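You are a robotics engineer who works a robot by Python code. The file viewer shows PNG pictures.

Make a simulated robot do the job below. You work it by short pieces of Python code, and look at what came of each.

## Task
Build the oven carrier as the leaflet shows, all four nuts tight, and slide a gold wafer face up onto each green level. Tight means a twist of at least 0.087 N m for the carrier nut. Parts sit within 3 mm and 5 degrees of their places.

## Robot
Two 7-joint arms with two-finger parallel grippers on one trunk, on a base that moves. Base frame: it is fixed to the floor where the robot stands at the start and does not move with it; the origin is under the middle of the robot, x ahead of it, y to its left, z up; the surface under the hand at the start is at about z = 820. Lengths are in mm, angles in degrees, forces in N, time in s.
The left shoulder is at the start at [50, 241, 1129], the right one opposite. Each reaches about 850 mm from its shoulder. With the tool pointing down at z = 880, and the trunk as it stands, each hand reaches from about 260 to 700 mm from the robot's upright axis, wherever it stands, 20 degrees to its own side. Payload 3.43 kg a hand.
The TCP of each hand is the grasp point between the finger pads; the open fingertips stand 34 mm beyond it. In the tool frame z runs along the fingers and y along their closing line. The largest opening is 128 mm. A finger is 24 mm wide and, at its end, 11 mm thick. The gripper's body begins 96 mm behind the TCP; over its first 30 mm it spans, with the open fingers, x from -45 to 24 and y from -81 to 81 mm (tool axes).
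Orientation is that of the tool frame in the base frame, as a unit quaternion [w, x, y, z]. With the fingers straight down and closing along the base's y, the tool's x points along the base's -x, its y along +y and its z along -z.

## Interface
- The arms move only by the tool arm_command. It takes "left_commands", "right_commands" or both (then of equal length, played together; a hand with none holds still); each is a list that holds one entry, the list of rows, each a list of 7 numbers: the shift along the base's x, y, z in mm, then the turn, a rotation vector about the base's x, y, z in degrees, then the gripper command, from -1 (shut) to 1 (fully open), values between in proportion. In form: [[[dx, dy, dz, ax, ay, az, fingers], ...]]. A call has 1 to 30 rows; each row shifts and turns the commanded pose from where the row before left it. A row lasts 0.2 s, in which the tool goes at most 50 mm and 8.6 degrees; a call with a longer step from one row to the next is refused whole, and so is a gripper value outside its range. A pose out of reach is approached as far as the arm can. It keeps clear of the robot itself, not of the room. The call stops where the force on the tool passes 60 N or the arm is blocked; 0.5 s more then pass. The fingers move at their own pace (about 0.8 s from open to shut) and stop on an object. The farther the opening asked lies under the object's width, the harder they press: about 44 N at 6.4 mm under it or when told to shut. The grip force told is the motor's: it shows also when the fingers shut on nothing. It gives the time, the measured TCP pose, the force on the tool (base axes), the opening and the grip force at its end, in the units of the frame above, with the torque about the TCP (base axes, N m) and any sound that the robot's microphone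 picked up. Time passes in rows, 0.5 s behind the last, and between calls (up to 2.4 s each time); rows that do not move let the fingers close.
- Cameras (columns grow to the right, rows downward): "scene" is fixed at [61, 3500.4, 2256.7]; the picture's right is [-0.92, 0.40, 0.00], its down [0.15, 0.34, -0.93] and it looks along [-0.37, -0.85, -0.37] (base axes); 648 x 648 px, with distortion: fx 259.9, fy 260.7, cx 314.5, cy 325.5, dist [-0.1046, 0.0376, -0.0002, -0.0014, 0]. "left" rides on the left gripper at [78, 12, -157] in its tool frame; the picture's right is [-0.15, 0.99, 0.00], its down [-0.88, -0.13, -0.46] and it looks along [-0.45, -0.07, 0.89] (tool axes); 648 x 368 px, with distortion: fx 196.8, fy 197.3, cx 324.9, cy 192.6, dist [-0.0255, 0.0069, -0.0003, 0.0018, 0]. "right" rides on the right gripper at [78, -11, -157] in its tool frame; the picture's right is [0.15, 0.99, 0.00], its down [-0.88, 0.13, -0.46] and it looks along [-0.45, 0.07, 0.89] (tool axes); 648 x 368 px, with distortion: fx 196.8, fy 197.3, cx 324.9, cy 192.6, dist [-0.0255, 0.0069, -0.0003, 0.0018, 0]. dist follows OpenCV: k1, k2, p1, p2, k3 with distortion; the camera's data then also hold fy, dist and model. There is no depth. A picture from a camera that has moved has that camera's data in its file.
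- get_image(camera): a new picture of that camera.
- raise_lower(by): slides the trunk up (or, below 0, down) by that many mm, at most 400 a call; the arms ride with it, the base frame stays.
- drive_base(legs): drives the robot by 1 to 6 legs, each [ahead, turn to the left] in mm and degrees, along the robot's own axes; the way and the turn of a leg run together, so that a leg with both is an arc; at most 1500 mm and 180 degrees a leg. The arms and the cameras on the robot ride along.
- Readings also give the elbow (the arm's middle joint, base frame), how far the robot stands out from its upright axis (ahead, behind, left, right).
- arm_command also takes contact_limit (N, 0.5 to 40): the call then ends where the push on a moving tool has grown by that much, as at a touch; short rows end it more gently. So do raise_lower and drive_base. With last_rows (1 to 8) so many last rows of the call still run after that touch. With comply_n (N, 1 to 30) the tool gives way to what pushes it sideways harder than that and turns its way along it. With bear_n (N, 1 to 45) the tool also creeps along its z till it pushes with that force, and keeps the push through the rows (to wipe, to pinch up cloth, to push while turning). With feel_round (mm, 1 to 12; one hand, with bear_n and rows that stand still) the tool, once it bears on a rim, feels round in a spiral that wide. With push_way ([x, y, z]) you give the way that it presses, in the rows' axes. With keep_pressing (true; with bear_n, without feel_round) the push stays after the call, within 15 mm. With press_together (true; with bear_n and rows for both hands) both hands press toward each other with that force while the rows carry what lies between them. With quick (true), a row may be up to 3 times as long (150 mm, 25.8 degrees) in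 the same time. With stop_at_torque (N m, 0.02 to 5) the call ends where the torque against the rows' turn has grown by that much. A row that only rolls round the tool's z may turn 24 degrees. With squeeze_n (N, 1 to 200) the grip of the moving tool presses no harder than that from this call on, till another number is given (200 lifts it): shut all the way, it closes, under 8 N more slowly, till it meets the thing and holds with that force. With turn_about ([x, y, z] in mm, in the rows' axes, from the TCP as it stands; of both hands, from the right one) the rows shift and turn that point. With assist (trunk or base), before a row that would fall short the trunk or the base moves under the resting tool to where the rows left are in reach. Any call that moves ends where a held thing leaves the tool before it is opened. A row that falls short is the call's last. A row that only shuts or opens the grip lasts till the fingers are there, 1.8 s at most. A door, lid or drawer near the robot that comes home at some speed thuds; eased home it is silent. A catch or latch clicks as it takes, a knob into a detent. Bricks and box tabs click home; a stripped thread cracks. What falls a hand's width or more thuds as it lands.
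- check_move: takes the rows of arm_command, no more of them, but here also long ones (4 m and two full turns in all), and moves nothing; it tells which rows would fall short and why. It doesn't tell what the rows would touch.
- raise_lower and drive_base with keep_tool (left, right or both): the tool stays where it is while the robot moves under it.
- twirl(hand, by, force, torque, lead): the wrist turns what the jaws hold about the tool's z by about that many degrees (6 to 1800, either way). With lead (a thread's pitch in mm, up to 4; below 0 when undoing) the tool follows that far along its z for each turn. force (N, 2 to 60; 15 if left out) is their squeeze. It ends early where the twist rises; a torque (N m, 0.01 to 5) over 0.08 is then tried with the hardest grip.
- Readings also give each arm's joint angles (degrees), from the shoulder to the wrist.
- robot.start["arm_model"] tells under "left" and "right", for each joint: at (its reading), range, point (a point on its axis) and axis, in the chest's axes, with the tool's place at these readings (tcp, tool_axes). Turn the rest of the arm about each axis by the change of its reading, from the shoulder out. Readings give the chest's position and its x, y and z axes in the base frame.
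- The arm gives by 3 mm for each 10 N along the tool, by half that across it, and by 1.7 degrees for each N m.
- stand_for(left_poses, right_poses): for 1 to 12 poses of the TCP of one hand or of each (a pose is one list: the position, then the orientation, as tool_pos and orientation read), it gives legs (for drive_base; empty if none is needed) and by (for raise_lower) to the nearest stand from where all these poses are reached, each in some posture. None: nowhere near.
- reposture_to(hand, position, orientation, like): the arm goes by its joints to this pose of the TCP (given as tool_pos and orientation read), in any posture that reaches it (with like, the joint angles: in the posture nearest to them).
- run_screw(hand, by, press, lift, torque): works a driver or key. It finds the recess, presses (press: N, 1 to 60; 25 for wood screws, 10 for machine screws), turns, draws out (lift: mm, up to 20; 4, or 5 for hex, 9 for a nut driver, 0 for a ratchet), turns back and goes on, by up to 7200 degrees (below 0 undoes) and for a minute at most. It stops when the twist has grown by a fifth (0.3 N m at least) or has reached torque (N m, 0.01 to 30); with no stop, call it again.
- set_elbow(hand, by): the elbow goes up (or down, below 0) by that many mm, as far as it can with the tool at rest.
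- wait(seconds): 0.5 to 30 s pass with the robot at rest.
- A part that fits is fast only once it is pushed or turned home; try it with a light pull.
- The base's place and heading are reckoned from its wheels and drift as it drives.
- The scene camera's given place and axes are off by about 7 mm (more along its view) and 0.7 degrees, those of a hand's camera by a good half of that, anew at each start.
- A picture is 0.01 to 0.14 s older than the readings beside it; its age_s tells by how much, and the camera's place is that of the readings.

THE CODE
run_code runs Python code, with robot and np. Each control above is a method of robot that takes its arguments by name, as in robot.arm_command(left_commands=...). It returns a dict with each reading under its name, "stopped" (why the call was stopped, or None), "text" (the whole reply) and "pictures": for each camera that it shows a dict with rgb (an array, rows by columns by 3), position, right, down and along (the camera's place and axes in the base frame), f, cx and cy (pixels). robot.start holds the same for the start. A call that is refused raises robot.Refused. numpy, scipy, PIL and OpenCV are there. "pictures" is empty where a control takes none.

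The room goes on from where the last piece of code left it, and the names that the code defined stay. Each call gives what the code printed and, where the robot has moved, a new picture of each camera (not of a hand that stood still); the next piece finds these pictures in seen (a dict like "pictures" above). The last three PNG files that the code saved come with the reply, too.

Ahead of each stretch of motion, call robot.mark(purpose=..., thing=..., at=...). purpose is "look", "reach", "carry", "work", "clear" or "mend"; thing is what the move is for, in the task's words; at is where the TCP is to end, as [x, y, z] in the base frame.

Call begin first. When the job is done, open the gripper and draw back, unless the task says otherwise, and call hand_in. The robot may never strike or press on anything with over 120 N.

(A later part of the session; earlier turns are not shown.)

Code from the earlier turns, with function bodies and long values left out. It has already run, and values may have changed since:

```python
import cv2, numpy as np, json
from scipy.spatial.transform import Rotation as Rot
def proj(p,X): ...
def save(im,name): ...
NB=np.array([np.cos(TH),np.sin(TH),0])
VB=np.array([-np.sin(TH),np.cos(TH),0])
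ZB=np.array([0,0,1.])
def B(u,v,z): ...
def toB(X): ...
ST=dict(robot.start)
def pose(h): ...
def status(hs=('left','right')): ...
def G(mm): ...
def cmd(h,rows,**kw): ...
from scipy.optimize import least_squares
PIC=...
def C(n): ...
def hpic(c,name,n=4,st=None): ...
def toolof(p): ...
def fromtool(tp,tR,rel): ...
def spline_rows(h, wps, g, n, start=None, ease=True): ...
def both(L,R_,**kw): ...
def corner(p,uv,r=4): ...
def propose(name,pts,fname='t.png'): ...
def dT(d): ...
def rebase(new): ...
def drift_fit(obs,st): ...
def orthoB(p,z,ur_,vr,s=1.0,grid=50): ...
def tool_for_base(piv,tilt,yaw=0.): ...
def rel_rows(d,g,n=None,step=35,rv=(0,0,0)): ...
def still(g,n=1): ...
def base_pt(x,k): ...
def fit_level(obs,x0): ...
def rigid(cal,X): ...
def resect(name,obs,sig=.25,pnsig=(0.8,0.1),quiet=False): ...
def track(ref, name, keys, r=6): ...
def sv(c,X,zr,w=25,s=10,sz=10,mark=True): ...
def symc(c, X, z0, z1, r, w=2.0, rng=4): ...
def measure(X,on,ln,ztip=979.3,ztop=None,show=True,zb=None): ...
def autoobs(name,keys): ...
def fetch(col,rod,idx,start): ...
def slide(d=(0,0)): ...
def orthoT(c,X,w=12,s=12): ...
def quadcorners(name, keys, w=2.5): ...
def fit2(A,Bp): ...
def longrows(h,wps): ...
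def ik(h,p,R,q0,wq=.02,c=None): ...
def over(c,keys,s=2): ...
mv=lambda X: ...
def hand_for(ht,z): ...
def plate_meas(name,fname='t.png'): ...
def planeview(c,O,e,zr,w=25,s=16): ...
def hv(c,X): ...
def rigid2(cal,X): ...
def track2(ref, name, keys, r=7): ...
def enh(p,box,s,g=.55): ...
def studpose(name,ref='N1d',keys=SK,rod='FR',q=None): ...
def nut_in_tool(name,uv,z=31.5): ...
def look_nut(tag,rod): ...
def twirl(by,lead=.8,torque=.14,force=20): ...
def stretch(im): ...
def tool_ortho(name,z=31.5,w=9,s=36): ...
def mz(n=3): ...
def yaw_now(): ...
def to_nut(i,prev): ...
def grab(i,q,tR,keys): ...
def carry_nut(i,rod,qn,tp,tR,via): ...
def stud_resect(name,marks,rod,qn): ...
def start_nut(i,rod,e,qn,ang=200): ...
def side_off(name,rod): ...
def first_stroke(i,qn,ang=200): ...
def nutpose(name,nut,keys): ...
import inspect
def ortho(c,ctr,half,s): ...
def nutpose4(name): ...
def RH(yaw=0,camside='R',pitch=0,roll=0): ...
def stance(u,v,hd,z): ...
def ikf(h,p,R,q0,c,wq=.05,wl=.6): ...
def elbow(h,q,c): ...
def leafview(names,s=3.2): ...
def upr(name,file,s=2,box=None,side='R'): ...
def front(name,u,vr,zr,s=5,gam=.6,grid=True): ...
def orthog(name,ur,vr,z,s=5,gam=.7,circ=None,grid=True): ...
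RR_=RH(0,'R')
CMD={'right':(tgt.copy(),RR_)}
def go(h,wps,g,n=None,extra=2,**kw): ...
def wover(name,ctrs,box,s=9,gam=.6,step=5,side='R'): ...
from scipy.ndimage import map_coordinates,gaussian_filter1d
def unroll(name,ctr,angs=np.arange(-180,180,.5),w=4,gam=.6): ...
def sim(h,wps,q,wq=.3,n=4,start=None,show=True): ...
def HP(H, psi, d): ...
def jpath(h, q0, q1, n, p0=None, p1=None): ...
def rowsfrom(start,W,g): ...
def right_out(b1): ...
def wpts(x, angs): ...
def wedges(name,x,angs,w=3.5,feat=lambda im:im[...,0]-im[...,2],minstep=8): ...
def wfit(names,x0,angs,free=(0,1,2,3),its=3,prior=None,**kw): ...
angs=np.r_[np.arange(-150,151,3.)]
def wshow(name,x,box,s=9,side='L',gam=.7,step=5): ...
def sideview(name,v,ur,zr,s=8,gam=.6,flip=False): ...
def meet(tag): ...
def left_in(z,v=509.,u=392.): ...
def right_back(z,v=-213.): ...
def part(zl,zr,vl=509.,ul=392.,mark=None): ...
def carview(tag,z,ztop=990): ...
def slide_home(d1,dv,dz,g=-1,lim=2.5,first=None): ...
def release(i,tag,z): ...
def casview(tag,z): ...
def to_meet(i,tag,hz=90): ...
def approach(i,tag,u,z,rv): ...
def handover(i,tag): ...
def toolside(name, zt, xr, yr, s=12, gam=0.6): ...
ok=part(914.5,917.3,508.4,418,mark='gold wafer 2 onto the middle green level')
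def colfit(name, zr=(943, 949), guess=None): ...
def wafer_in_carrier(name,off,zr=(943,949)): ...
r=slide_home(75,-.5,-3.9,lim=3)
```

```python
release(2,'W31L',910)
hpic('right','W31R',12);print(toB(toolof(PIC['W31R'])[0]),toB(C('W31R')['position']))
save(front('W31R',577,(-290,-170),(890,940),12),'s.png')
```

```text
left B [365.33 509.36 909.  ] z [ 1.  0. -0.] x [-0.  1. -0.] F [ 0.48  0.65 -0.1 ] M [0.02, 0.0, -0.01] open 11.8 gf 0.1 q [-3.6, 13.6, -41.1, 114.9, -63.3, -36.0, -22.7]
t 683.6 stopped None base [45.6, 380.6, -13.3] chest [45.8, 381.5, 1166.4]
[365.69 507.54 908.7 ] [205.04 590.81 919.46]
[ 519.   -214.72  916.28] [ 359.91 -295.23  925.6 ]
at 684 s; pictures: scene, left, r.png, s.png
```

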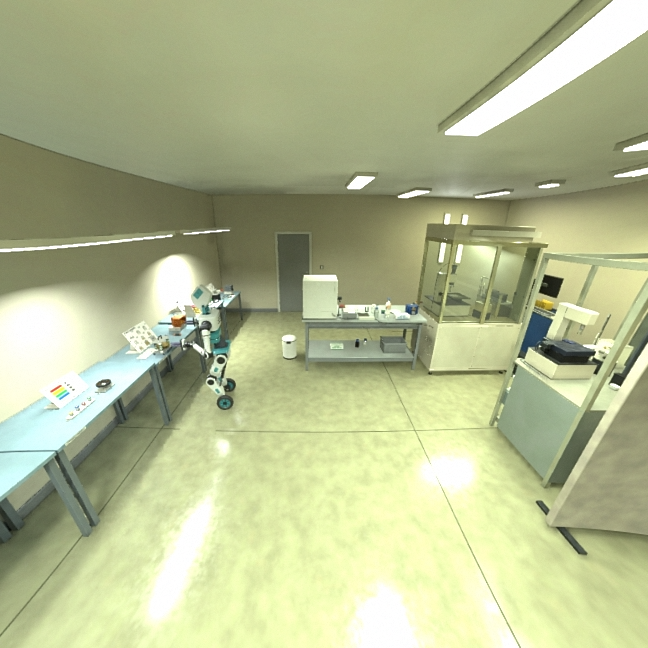

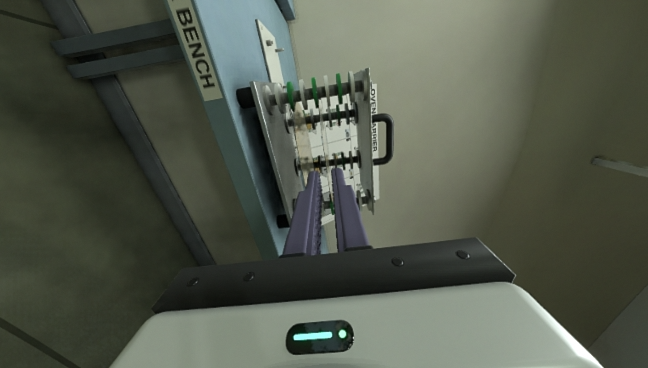

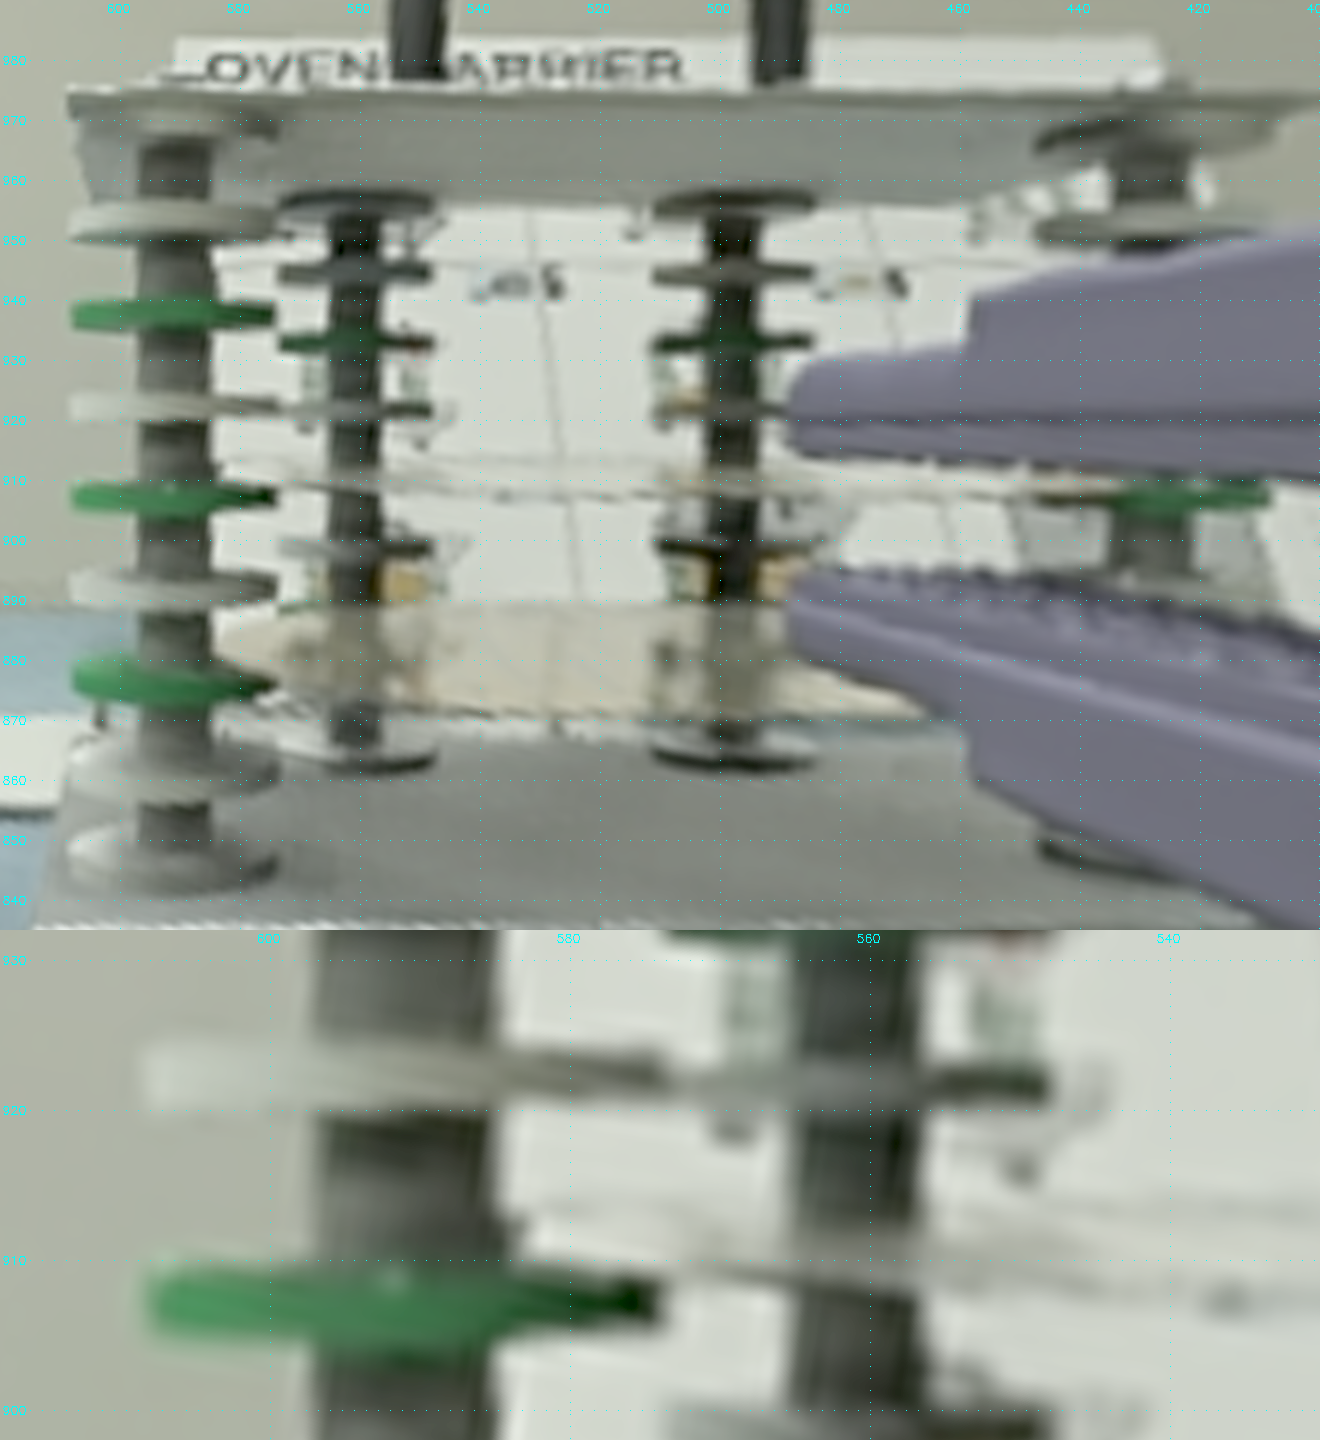

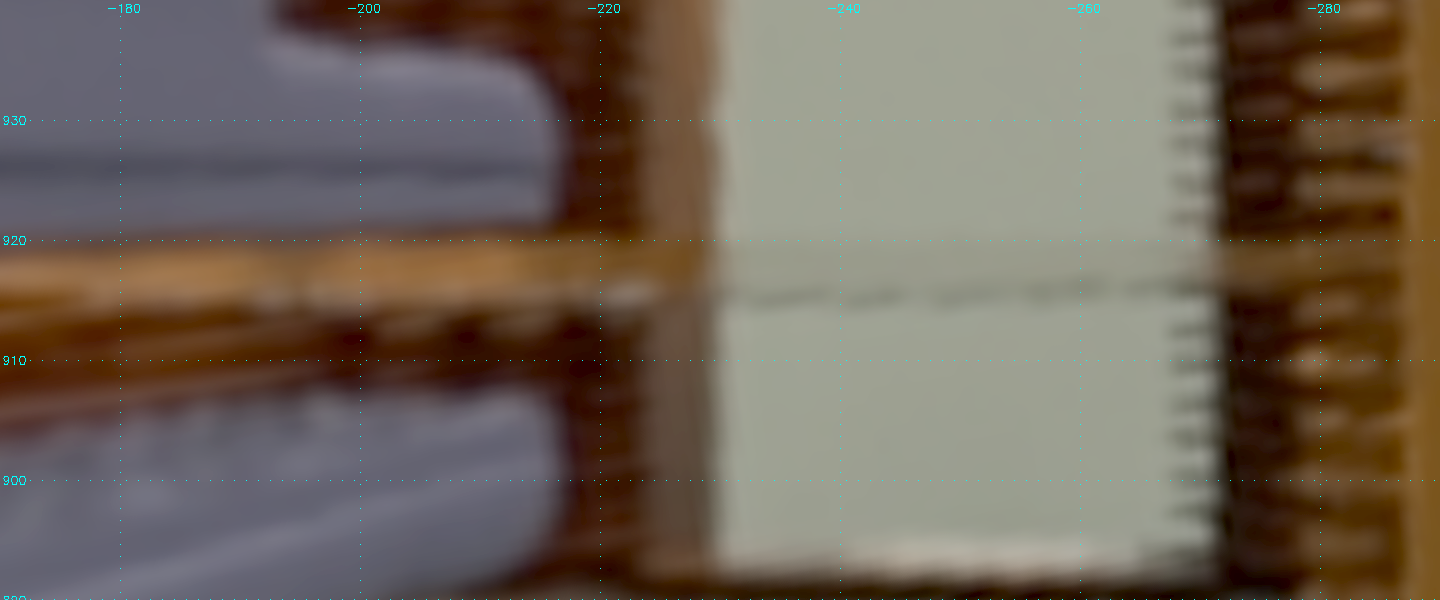

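```python
robot.mark(purpose='reach',thing='gold wafer 3 in the cassette',at=list(map(float,B(565.5,-213.5,917))))
p=toB(CMD['right'][0]);print(p)
RR3=Rot.from_rotvec(.7*NB,degrees=True).as_matrix()@RR_
r=go('right',[(B(565.5,-213,p[2]+.7),RR3)],G(11.5),8,contact_limit=2.5)
casview('W32R',915)
```

```text
[ 521.  -213.   917.3]
right B [ 564.67 -213.93  918.2 ] z [ 1.   -0.   -0.01] x [-0.   -1.   -0.01] F [0.29 0.34 0.3 ] M [-0.05, 0.01, -0.01] open 12.1 gf 0.1 q [44.4, 76.2, -84.4, 58.2, 82.8, 39.8, -73.4]
t 686.2 stopped None base [45.6, 380.6, -13.3] chest [45.8, 381.6, 1166.4]
[ 564.58 -214.74  918.05] [ 405.37 -295.09  926.48] [0.25, 0.46, -0.26]
at 686 s; pictures: scene, right, r.png
```

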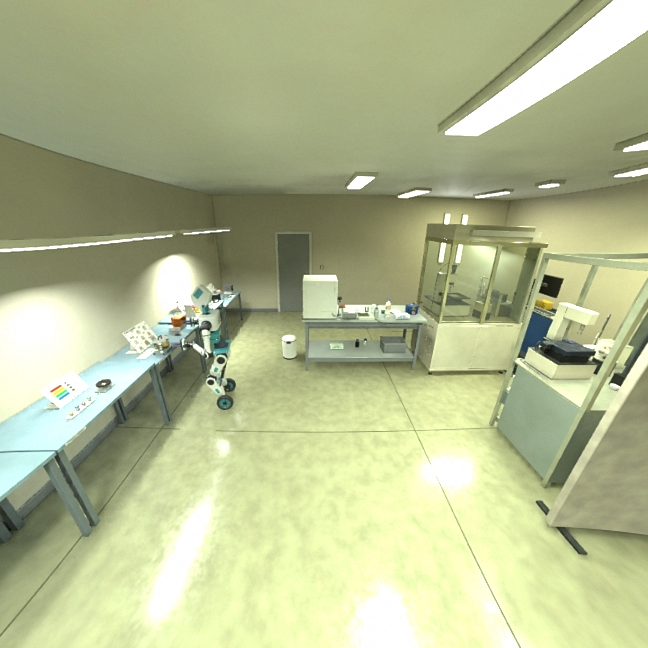

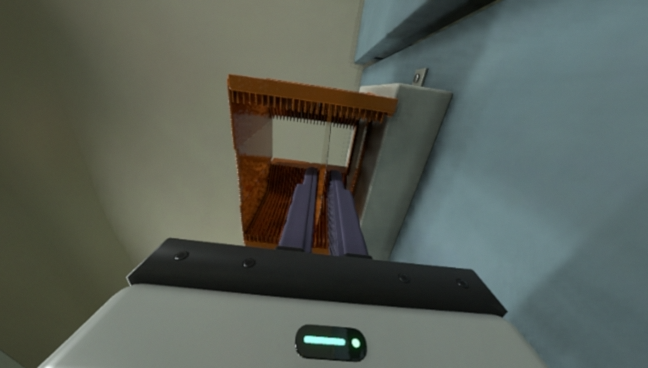

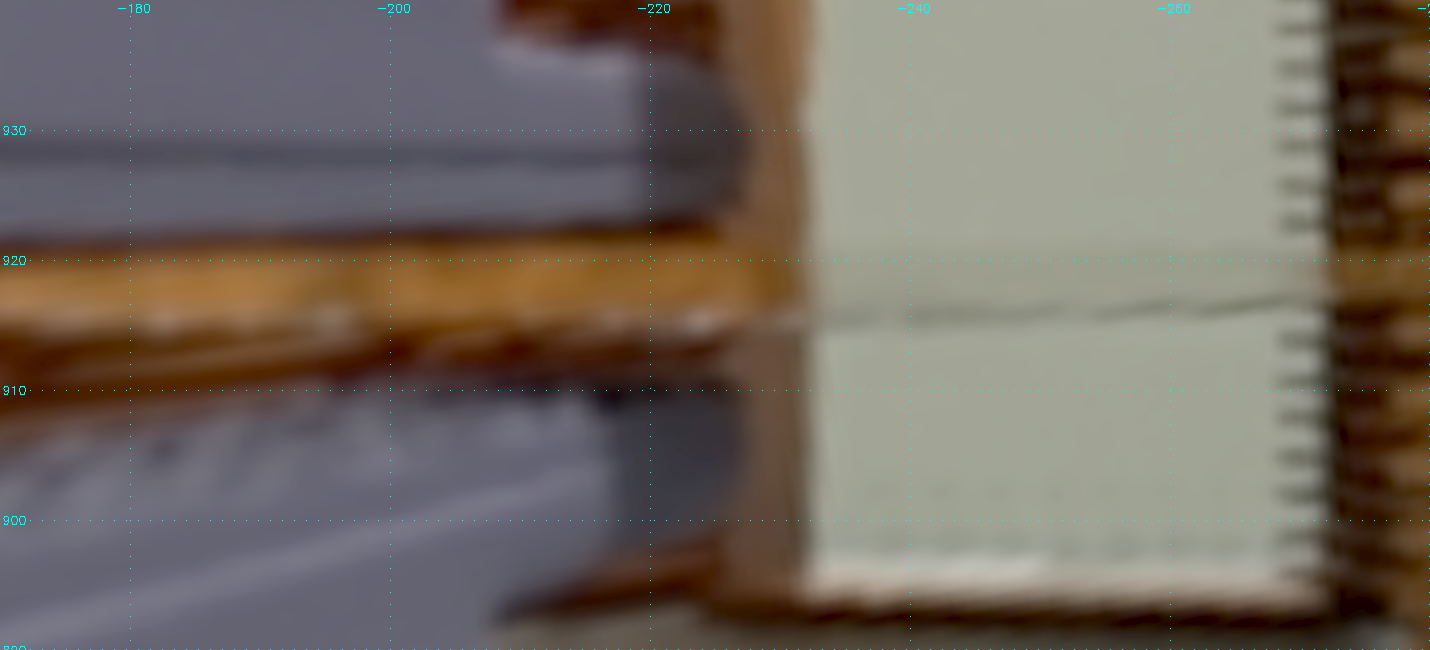

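```python
r=cmd('right',still(G(4.5),1)+still(-1,4),squeeze_n=200);status(['right']);F=toB(np.array(ST['right_mean force']));print(F,toB(np.array(ST['right_moment'])),[l for l in r['text'].split('\n') if not l.startswith(('left_','right_','trunk','robot x','stands','chest'))])
casview('W33R',915)
if np.linalg.norm(F)<1.5 and not r['stopped'] and ST['right_grip_force']>20:
    robot.mark(purpose='carry',thing='gold wafer 3 out of the cassette',at=list(map(float,B(412,-212,918))))
    r=cmd('right',[[*map(float,B(-5,0.04,0)),0,0,0,-1]]*18,contact_limit=3);status(['right'])
    CMD['right']=(CMD['right'][0]+B(-90,.72,0),CMD['right'][1]) if not r['stopped'] else pose('right')
```

```text
right B [ 564.71 -214.02  918.8 ] z [ 1.   -0.   -0.01] x [-0.   -1.   -0.01] F [ 0.04 -0.09 -0.4 ] M [-0.02, 0.03, 0.01] open 0.0 gf 41.1 q [44.5, 76.4, -84.3, 58.4, 82.8, 39.6, -73.5]
t 687.6 stopped None base [45.6, 380.6, -13.3] chest [45.8, 381.5, 1166.4]
[-0.21  0.08 -0.02] [-0.03  0.02  0.01] ['clock: 687.6', "right joints allow a turn about the tool's z of: [240.0, -100.0]"]
[ 563.88 -213.69  918.39] [ 404.83 -294.35  926.98] [-0.16, 0.16, -0.02]
right B [ 473.1  -211.15  919.  ] z [ 1.    0.   -0.01] x [ 0.   -1.   -0.01] F [ 0.13 -0.05  0.7 ] M [0.03, 0.03, 0.0] open 0.0 gf 40.9 q [34.5, 90.0, -86.9, 78.1, 93.6, 51.1, -82.4]
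t 691.6 stopped None base [45.6, 380.6, -13.3] chest [45.8, 381.5, 1166.4]
at 692 s; pictures: scene, right, r.png
```

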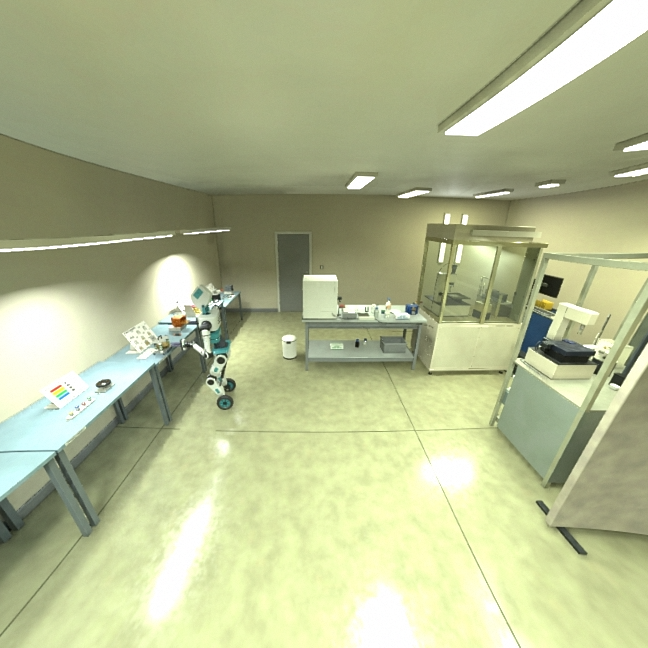

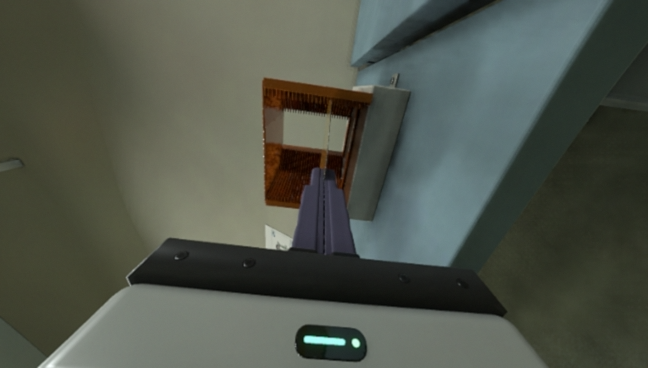

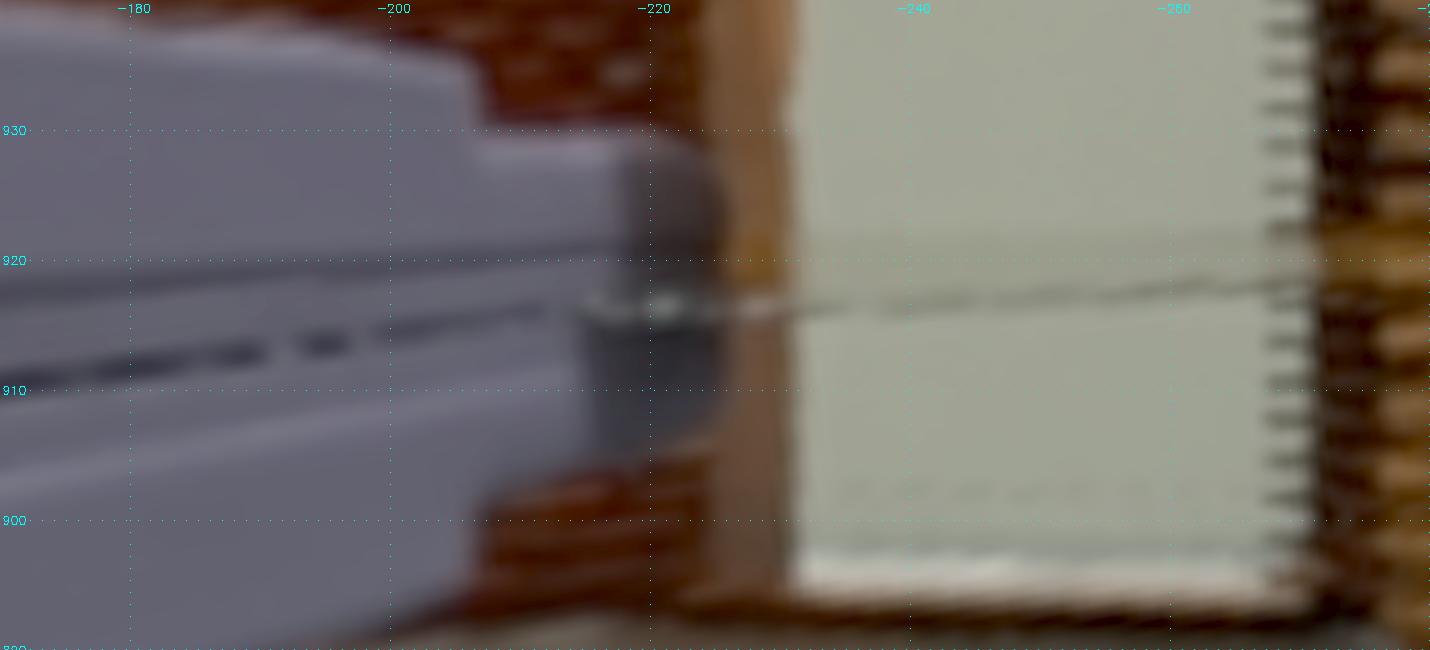

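```python
src=inspect.getsource(to_meet).replace("RH(20,'R')","RH(20,'R',roll=.9)").replace("RH(45,'R')","RH(45,'R',roll=.9)").replace("RH(70,'R')","RH(70,'R',roll=.9)").replace("RH(90,'R')","RH(90,'R',roll=.9)")
exec(src)
if to_meet(3,'W34'):
    x=wfit(['W34L'],[308,307,960,90,0,0],angs,free=(0,1,2,3,4,5))
    x2=wfit(['W34L'],x,angs,free=(0,1,2,3,4,5))
    save(orthog('W34L',(220,400),(200,410),x2[2],4.5,circ=(x2[0],x2[1])),'r.png')
    _=upr('W34L','l.png',4,(0,0,330,230),side='L')
```

```text
30 30 every row is in reach
left B [ 311.08  457.94 1050.4 ] z [-0. -1.  0.] x [ 1. -0.  0.] F [ 0.54 -0.74  0.4 ] M [0.01, -0.03, 0.0] open 11.8 gf 0.0 q [55.3, 44.4, -63.1, 95.8, -25.9, 55.5, 4.0]
right B [307.17 221.61 961.8 ] z [ 0.  1. -0.] x [ 1.   -0.   -0.02] F [-0.72 -0.1  -0.6 ] M [-0.01, -0.02, 0.0] open 0.0 gf 41.1 q [39.9, 80.0, -72.6, 102.5, 2.9, 59.1, -33.7]
t 698.0 stopped None base [45.6, 380.6, -13.3] chest [45.7, 381.6, 1166.5]
[ 310.33  457.52 1051.  ] [306.55 222.25 960.53]
wafer [308.33 298.63 962.8   86.79   0.12  -0.25] n 101 rms 0.19 sd [0.1  0.34 0.11 0.71 0.06 0.05]
wafer [308.3  298.48 962.75  86.2    0.08  -0.25] n 101 rms 0.19 sd [0.1  0.33 0.1  0.78 0.07 0.05]
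at 698 s; pictures: scene, right, left, r.png, l.png
```

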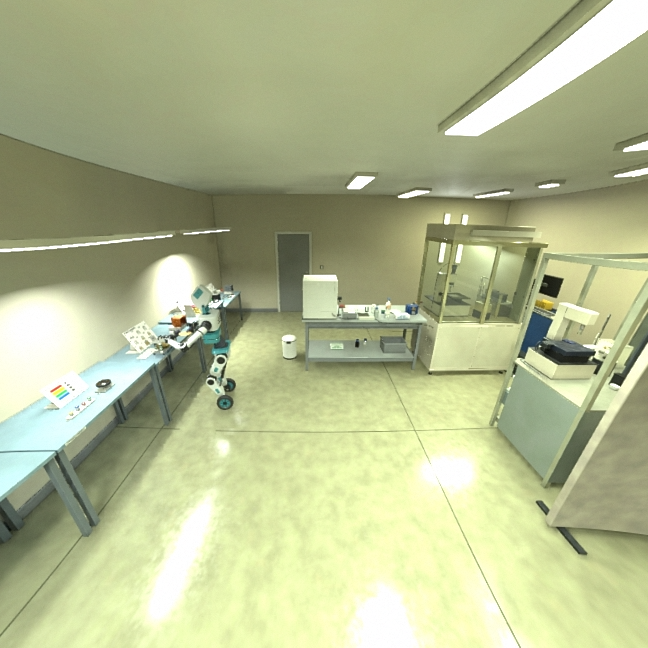

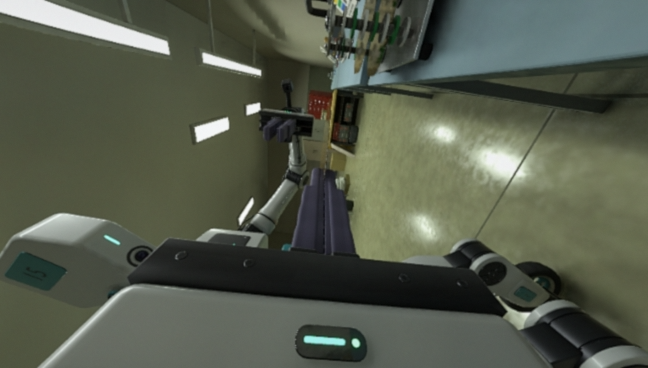

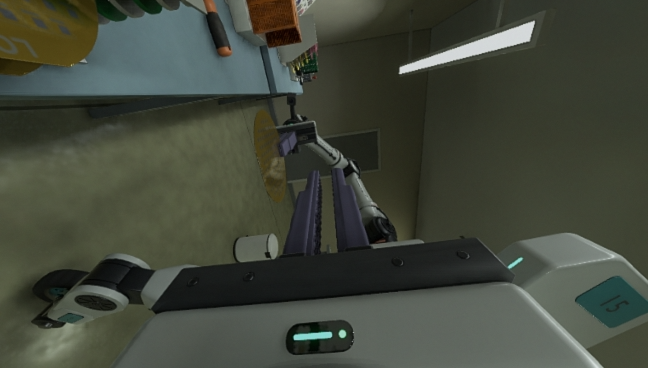

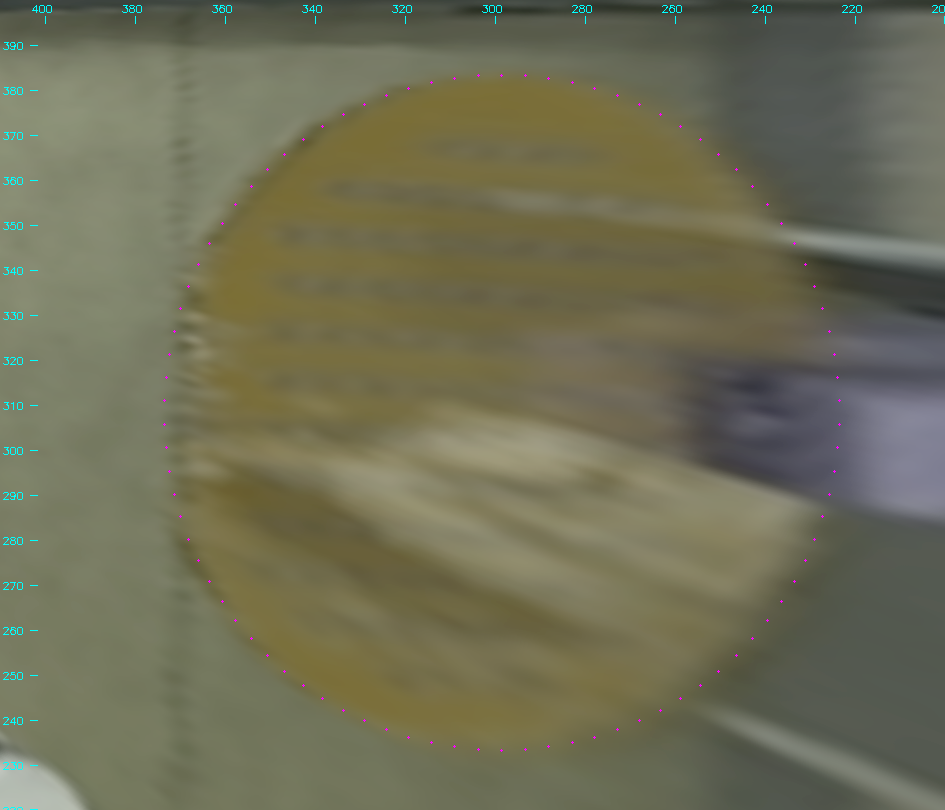

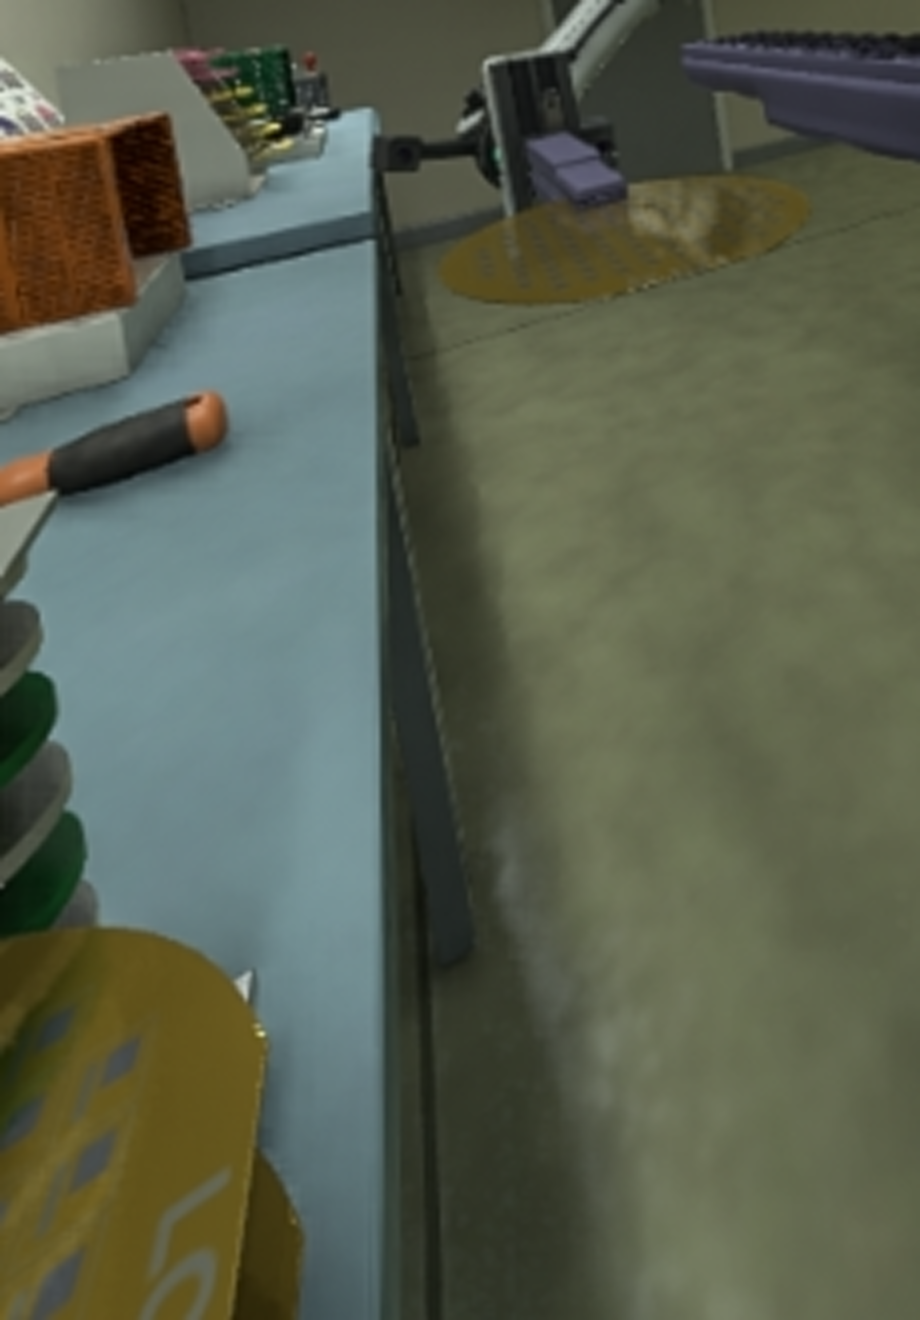

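```python
dirw=np.array([np.cos(np.radians(87)),np.sin(np.radians(87)),0]);cw=np.array([308.2,299,962.0])
RL3=Rot.from_rotvec(.4*NB-.3*VB,degrees=True).as_matrix()@RH(-93,'L')
robot.mark(purpose='reach',thing='gold wafer 3 at its flat',at=list(map(float,B(*(cw+79.5*dirw)))))
r=go('left',[(B(*(cw+142*dirw+[0,0,28])),RL3),(B(*(cw+132*dirw+[0,0,3])),RL3),(B(*(cw+121.5*dirw)),RL3)],G(12),7)
hpic('left','W35L',10);hpic('right','W35R',10);print(toB(toolof(PIC['W35L'])[0]),toB(C('W35L')['position']),toB(toolof(PIC['W35R'])[0]),toB(C('W35R')['position']))
save(np.vstack([toolside('W35L',52,(-40,90),(-18,18),11),toolside('W8L',52,(-40,90),(-18,18),11),toolside('W35L',121,(-40,90),(-12,15),11),sideview('W35R',368,(260,390),(935,985),11,flip=True)]),'r.png')
```

```text
left B [314.91 421.2  963.2 ] z [-0.05 -1.   -0.  ] x [ 1.   -0.05  0.  ] F [0.07 0.58 0.3 ] M [0.0, 0.02, 0.0] open 11.8 gf 0.1 q [49.3, 34.8, -66.2, 84.6, -29.3, 59.0, -5.6]
t 699.8 stopped None base [45.6, 380.7, -13.3] chest [45.8, 381.6, 1166.5]
[314.81 419.92 963.66] [406.03 576.2  974.35] [306.52 222.13 960.5 ] [386.22  62.58 968.77]
at 700 s; pictures: scene, left, r.png
```

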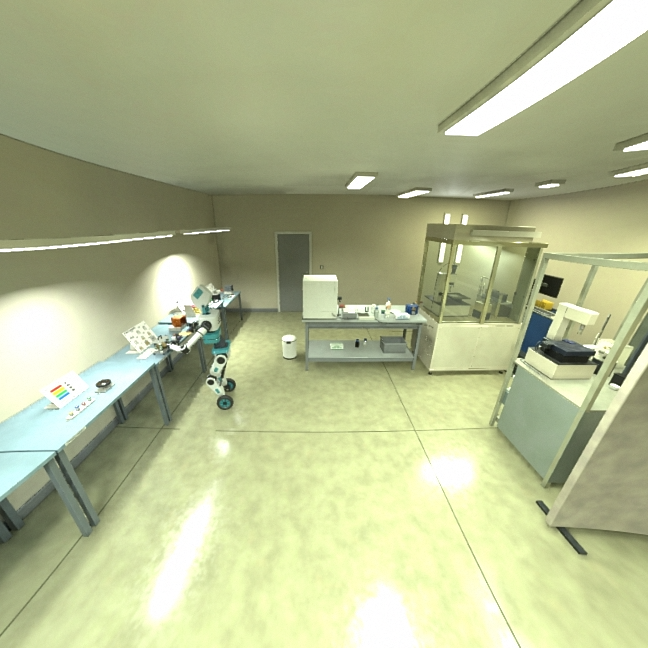

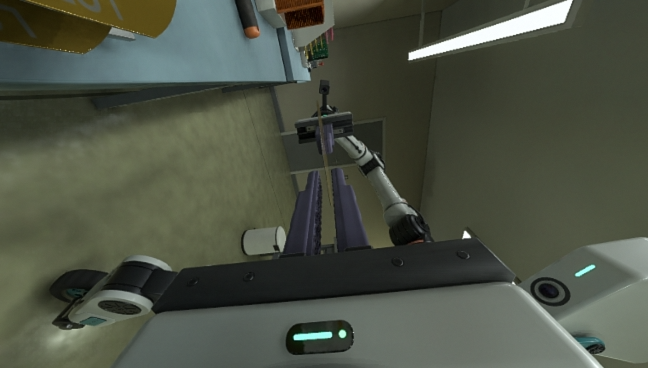

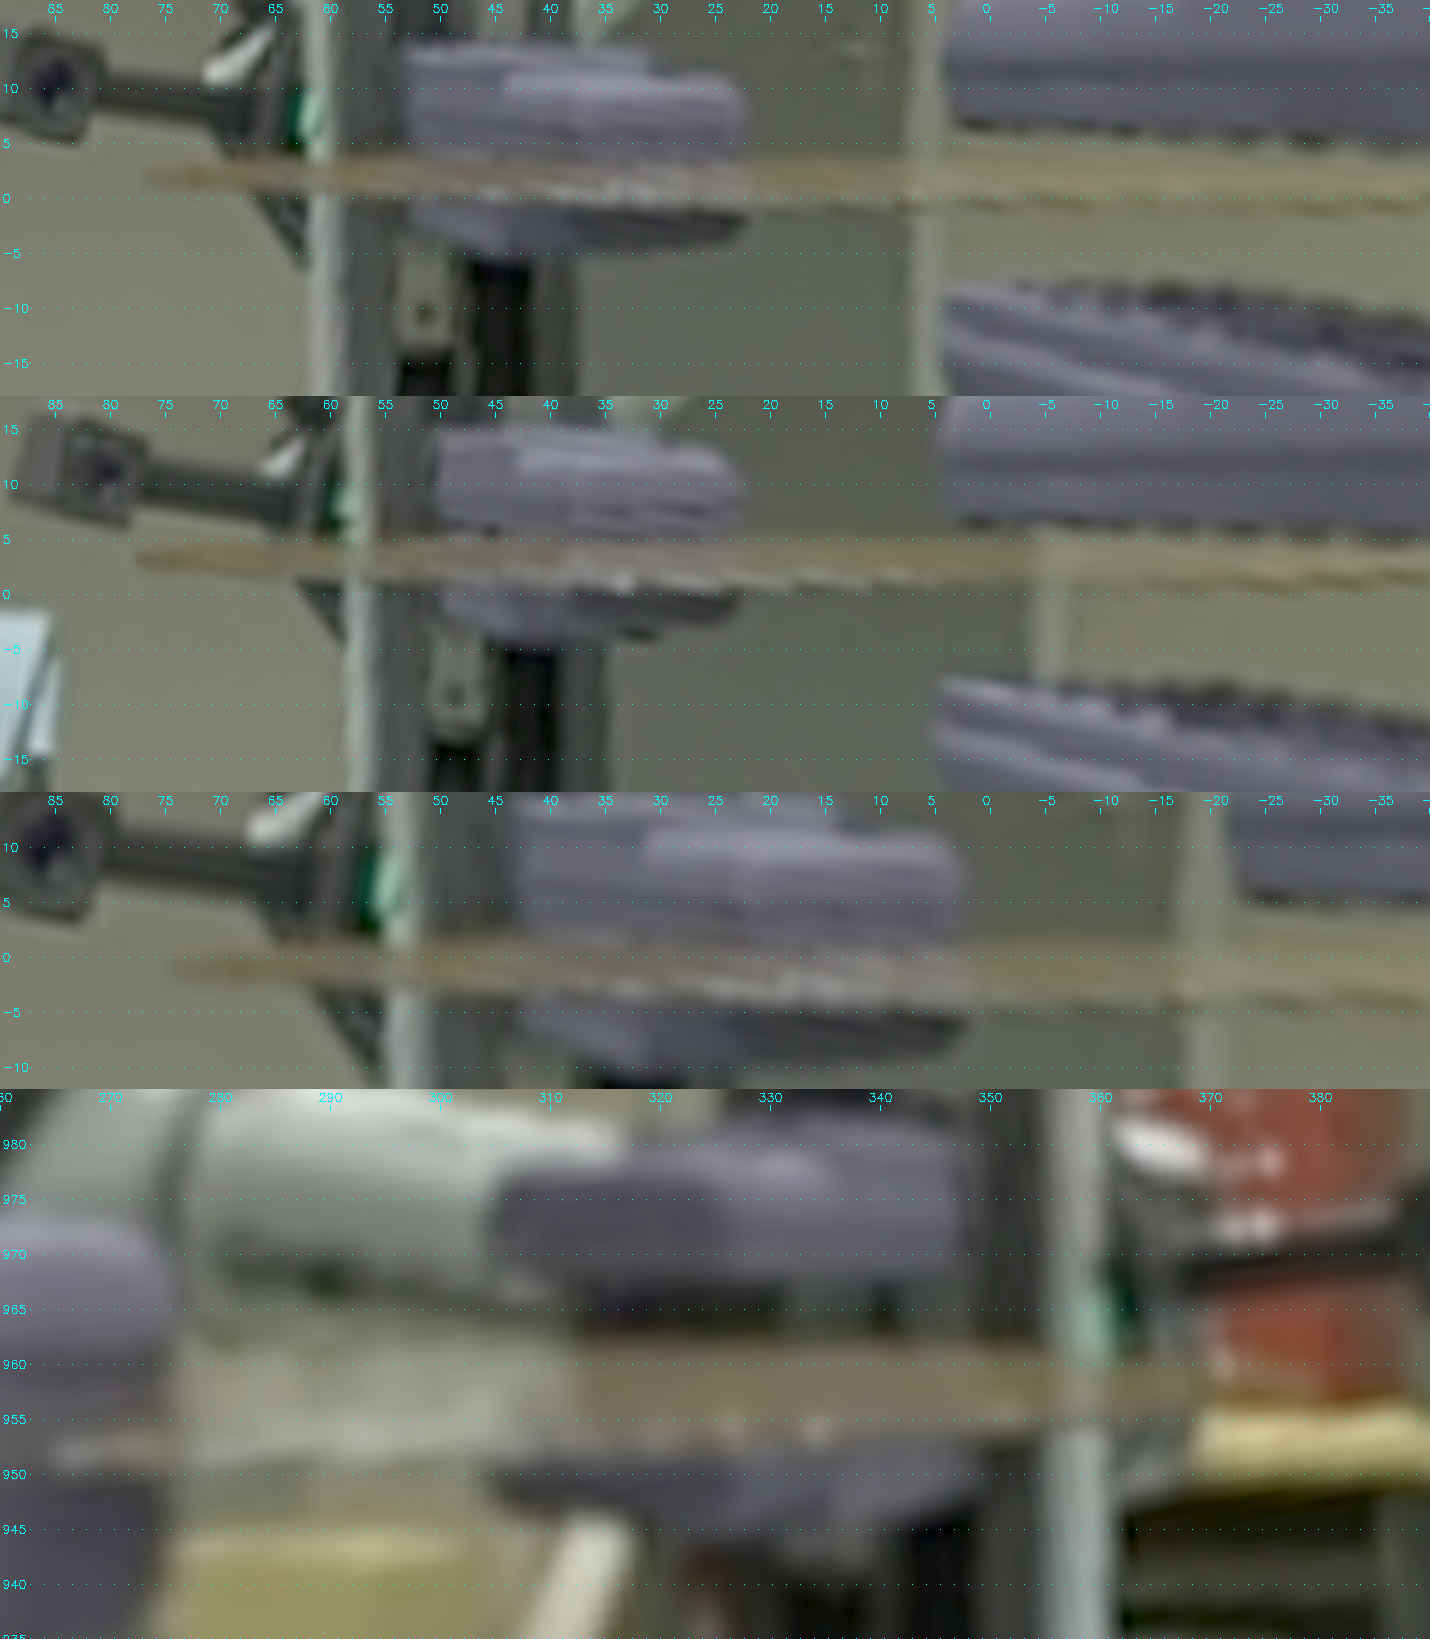

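```python
r=go('left',[(B(*(cw+79*dirw+[-.3,0,-.8])),RL3)],G(12),8,contact_limit=2.5)
hpic('left','W36L',10);hpic('right','W36R',10);print(toB(toolof(PIC['W36L'])[0]),toB(C('W36L')['position']),toB(toolof(PIC['W36R'])[0]),toB(C('W36R')['position']))
save(np.vstack([toolside('W36L',10,(-30,90),(-15,15),12),toolside('W10L',10,(-30,90),(-15,15),12),toolside('W26L',10,(-30,90),(-15,15),12)]),'r.png')
```

```text
left B [312.25 377.59 962.6 ] z [-0.05 -1.   -0.  ] x [ 1.   -0.05  0.  ] F [0.4  0.83 0.  ] M [0.02, 0.03, 0.0] open 11.8 gf 0.0 q [49.5, 30.2, -67.9, 85.5, -31.6, 53.7, -4.4]
t 702.3 stopped None base [45.6, 380.6, -13.3] chest [45.8, 381.5, 1166.5]
[313.48 376.6  961.72] [404.37 533.04 972.87] [306.61 222.17 960.43] [386.31  62.62 968.67]
at 702 s; pictures: scene, left, r.png
```

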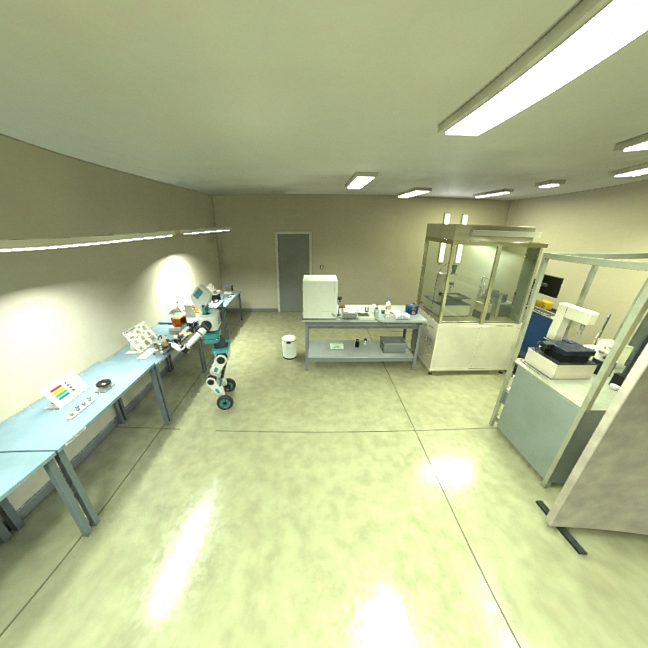

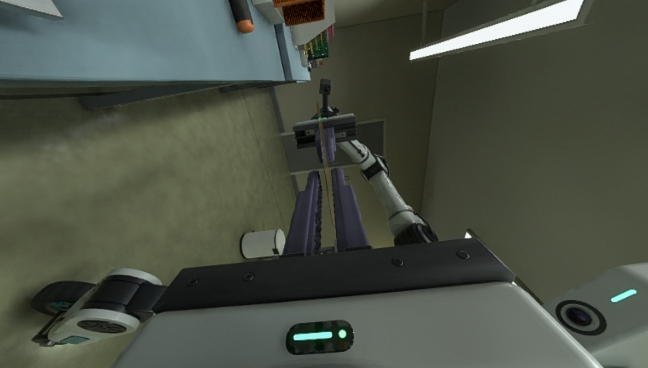

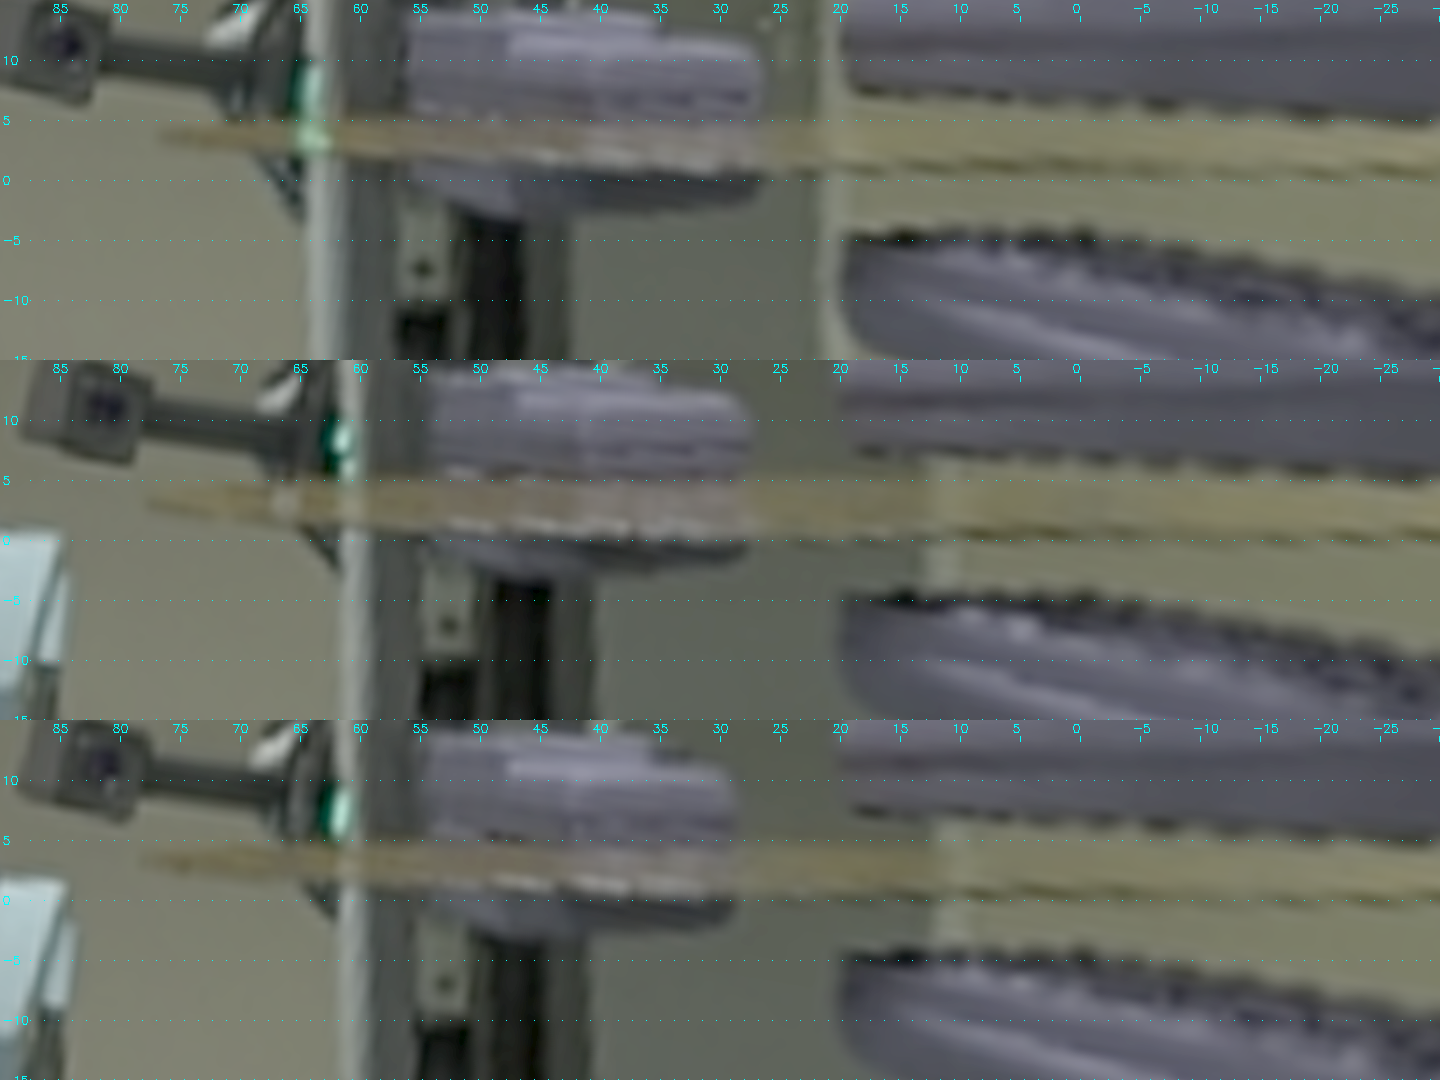

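```python
r=cmd('left',still(G(4.5),1)+still(-1,3),squeeze_n=200);status();print(ST['left_mean force'],ST['right_mean force'],[l for l in r['text'].split('\n') if not l.startswith(('left_','right_','trunk','robot x','stands','chest'))])
if ST['left_grip_force']>20 and not r['stopped']:
    robot.mark(purpose='clear',thing='gold wafer 3 (right hand lets go)',at=list(map(float,B(310,170,960))))
    r=cmd('right',still(G(11.5),1));status();hpic('left','W37L',10);hpic('right','W37R',6)
    save(np.vstack([toolside(n,78,(-25,90),(-15,15)) for n in ('W12L','W28L','W37L')]),'s.png')
```

```text
left B [312.25 377.59 962.7 ] z [-0.05 -1.   -0.  ] x [ 1.   -0.05  0.  ] F [-0.44 -0.74 -0.1 ] M [-0.01, -0.04, -0.03] open 0.0 gf 41.1 q [49.5, 30.3, -67.9, 85.5, -31.6, 53.7, -4.3]
right B [307.12 221.48 961.7 ] z [ 0.    1.   -0.01] x [ 1.   -0.   -0.01] F [ 0.09  0.8  -1.  ] M [-0.06, 0.06, 0.01] open 0.0 gf 40.7 q [39.9, 80.1, -72.6, 102.6, 2.8, 59.0, -33.6]
t 703.5 stopped None base [45.6, 380.6, -13.3] chest [45.8, 381.5, 1166.5]
[0.02, 0.03, -0.01] [-0.07, 0.17, -0.42] ['clock: 703.5', "left joints allow a turn about the tool's z of: [190.0, -230.0]"]
left B [312.25 377.59 962.4 ] z [-0.05 -1.   -0.  ] x [ 1.   -0.05  0.  ] F [ 0.16 -0.37 -0.5 ] M [0.05, -0.03, 0.01] open 0.0 gf 41.1 q [49.5, 30.2, -67.9, 85.5, -31.6, 53.7, -4.3]
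right B [307.21 221.52 961.9 ] z [ 0.    1.   -0.01] x [ 1.   -0.   -0.01] F [-0.26  0.1   0.3 ] M [-0.01, 0.0, -0.02] open 11.7 gf 0.0 q [39.9, 80.1, -72.6, 102.6, 2.8, 59.0, -33.6]
t 704.3 stopped None base [45.6, 380.6, -13.3] chest [45.8, 381.5, 1166.5]
at 704 s; pictures: scene, right, left, s.png
```

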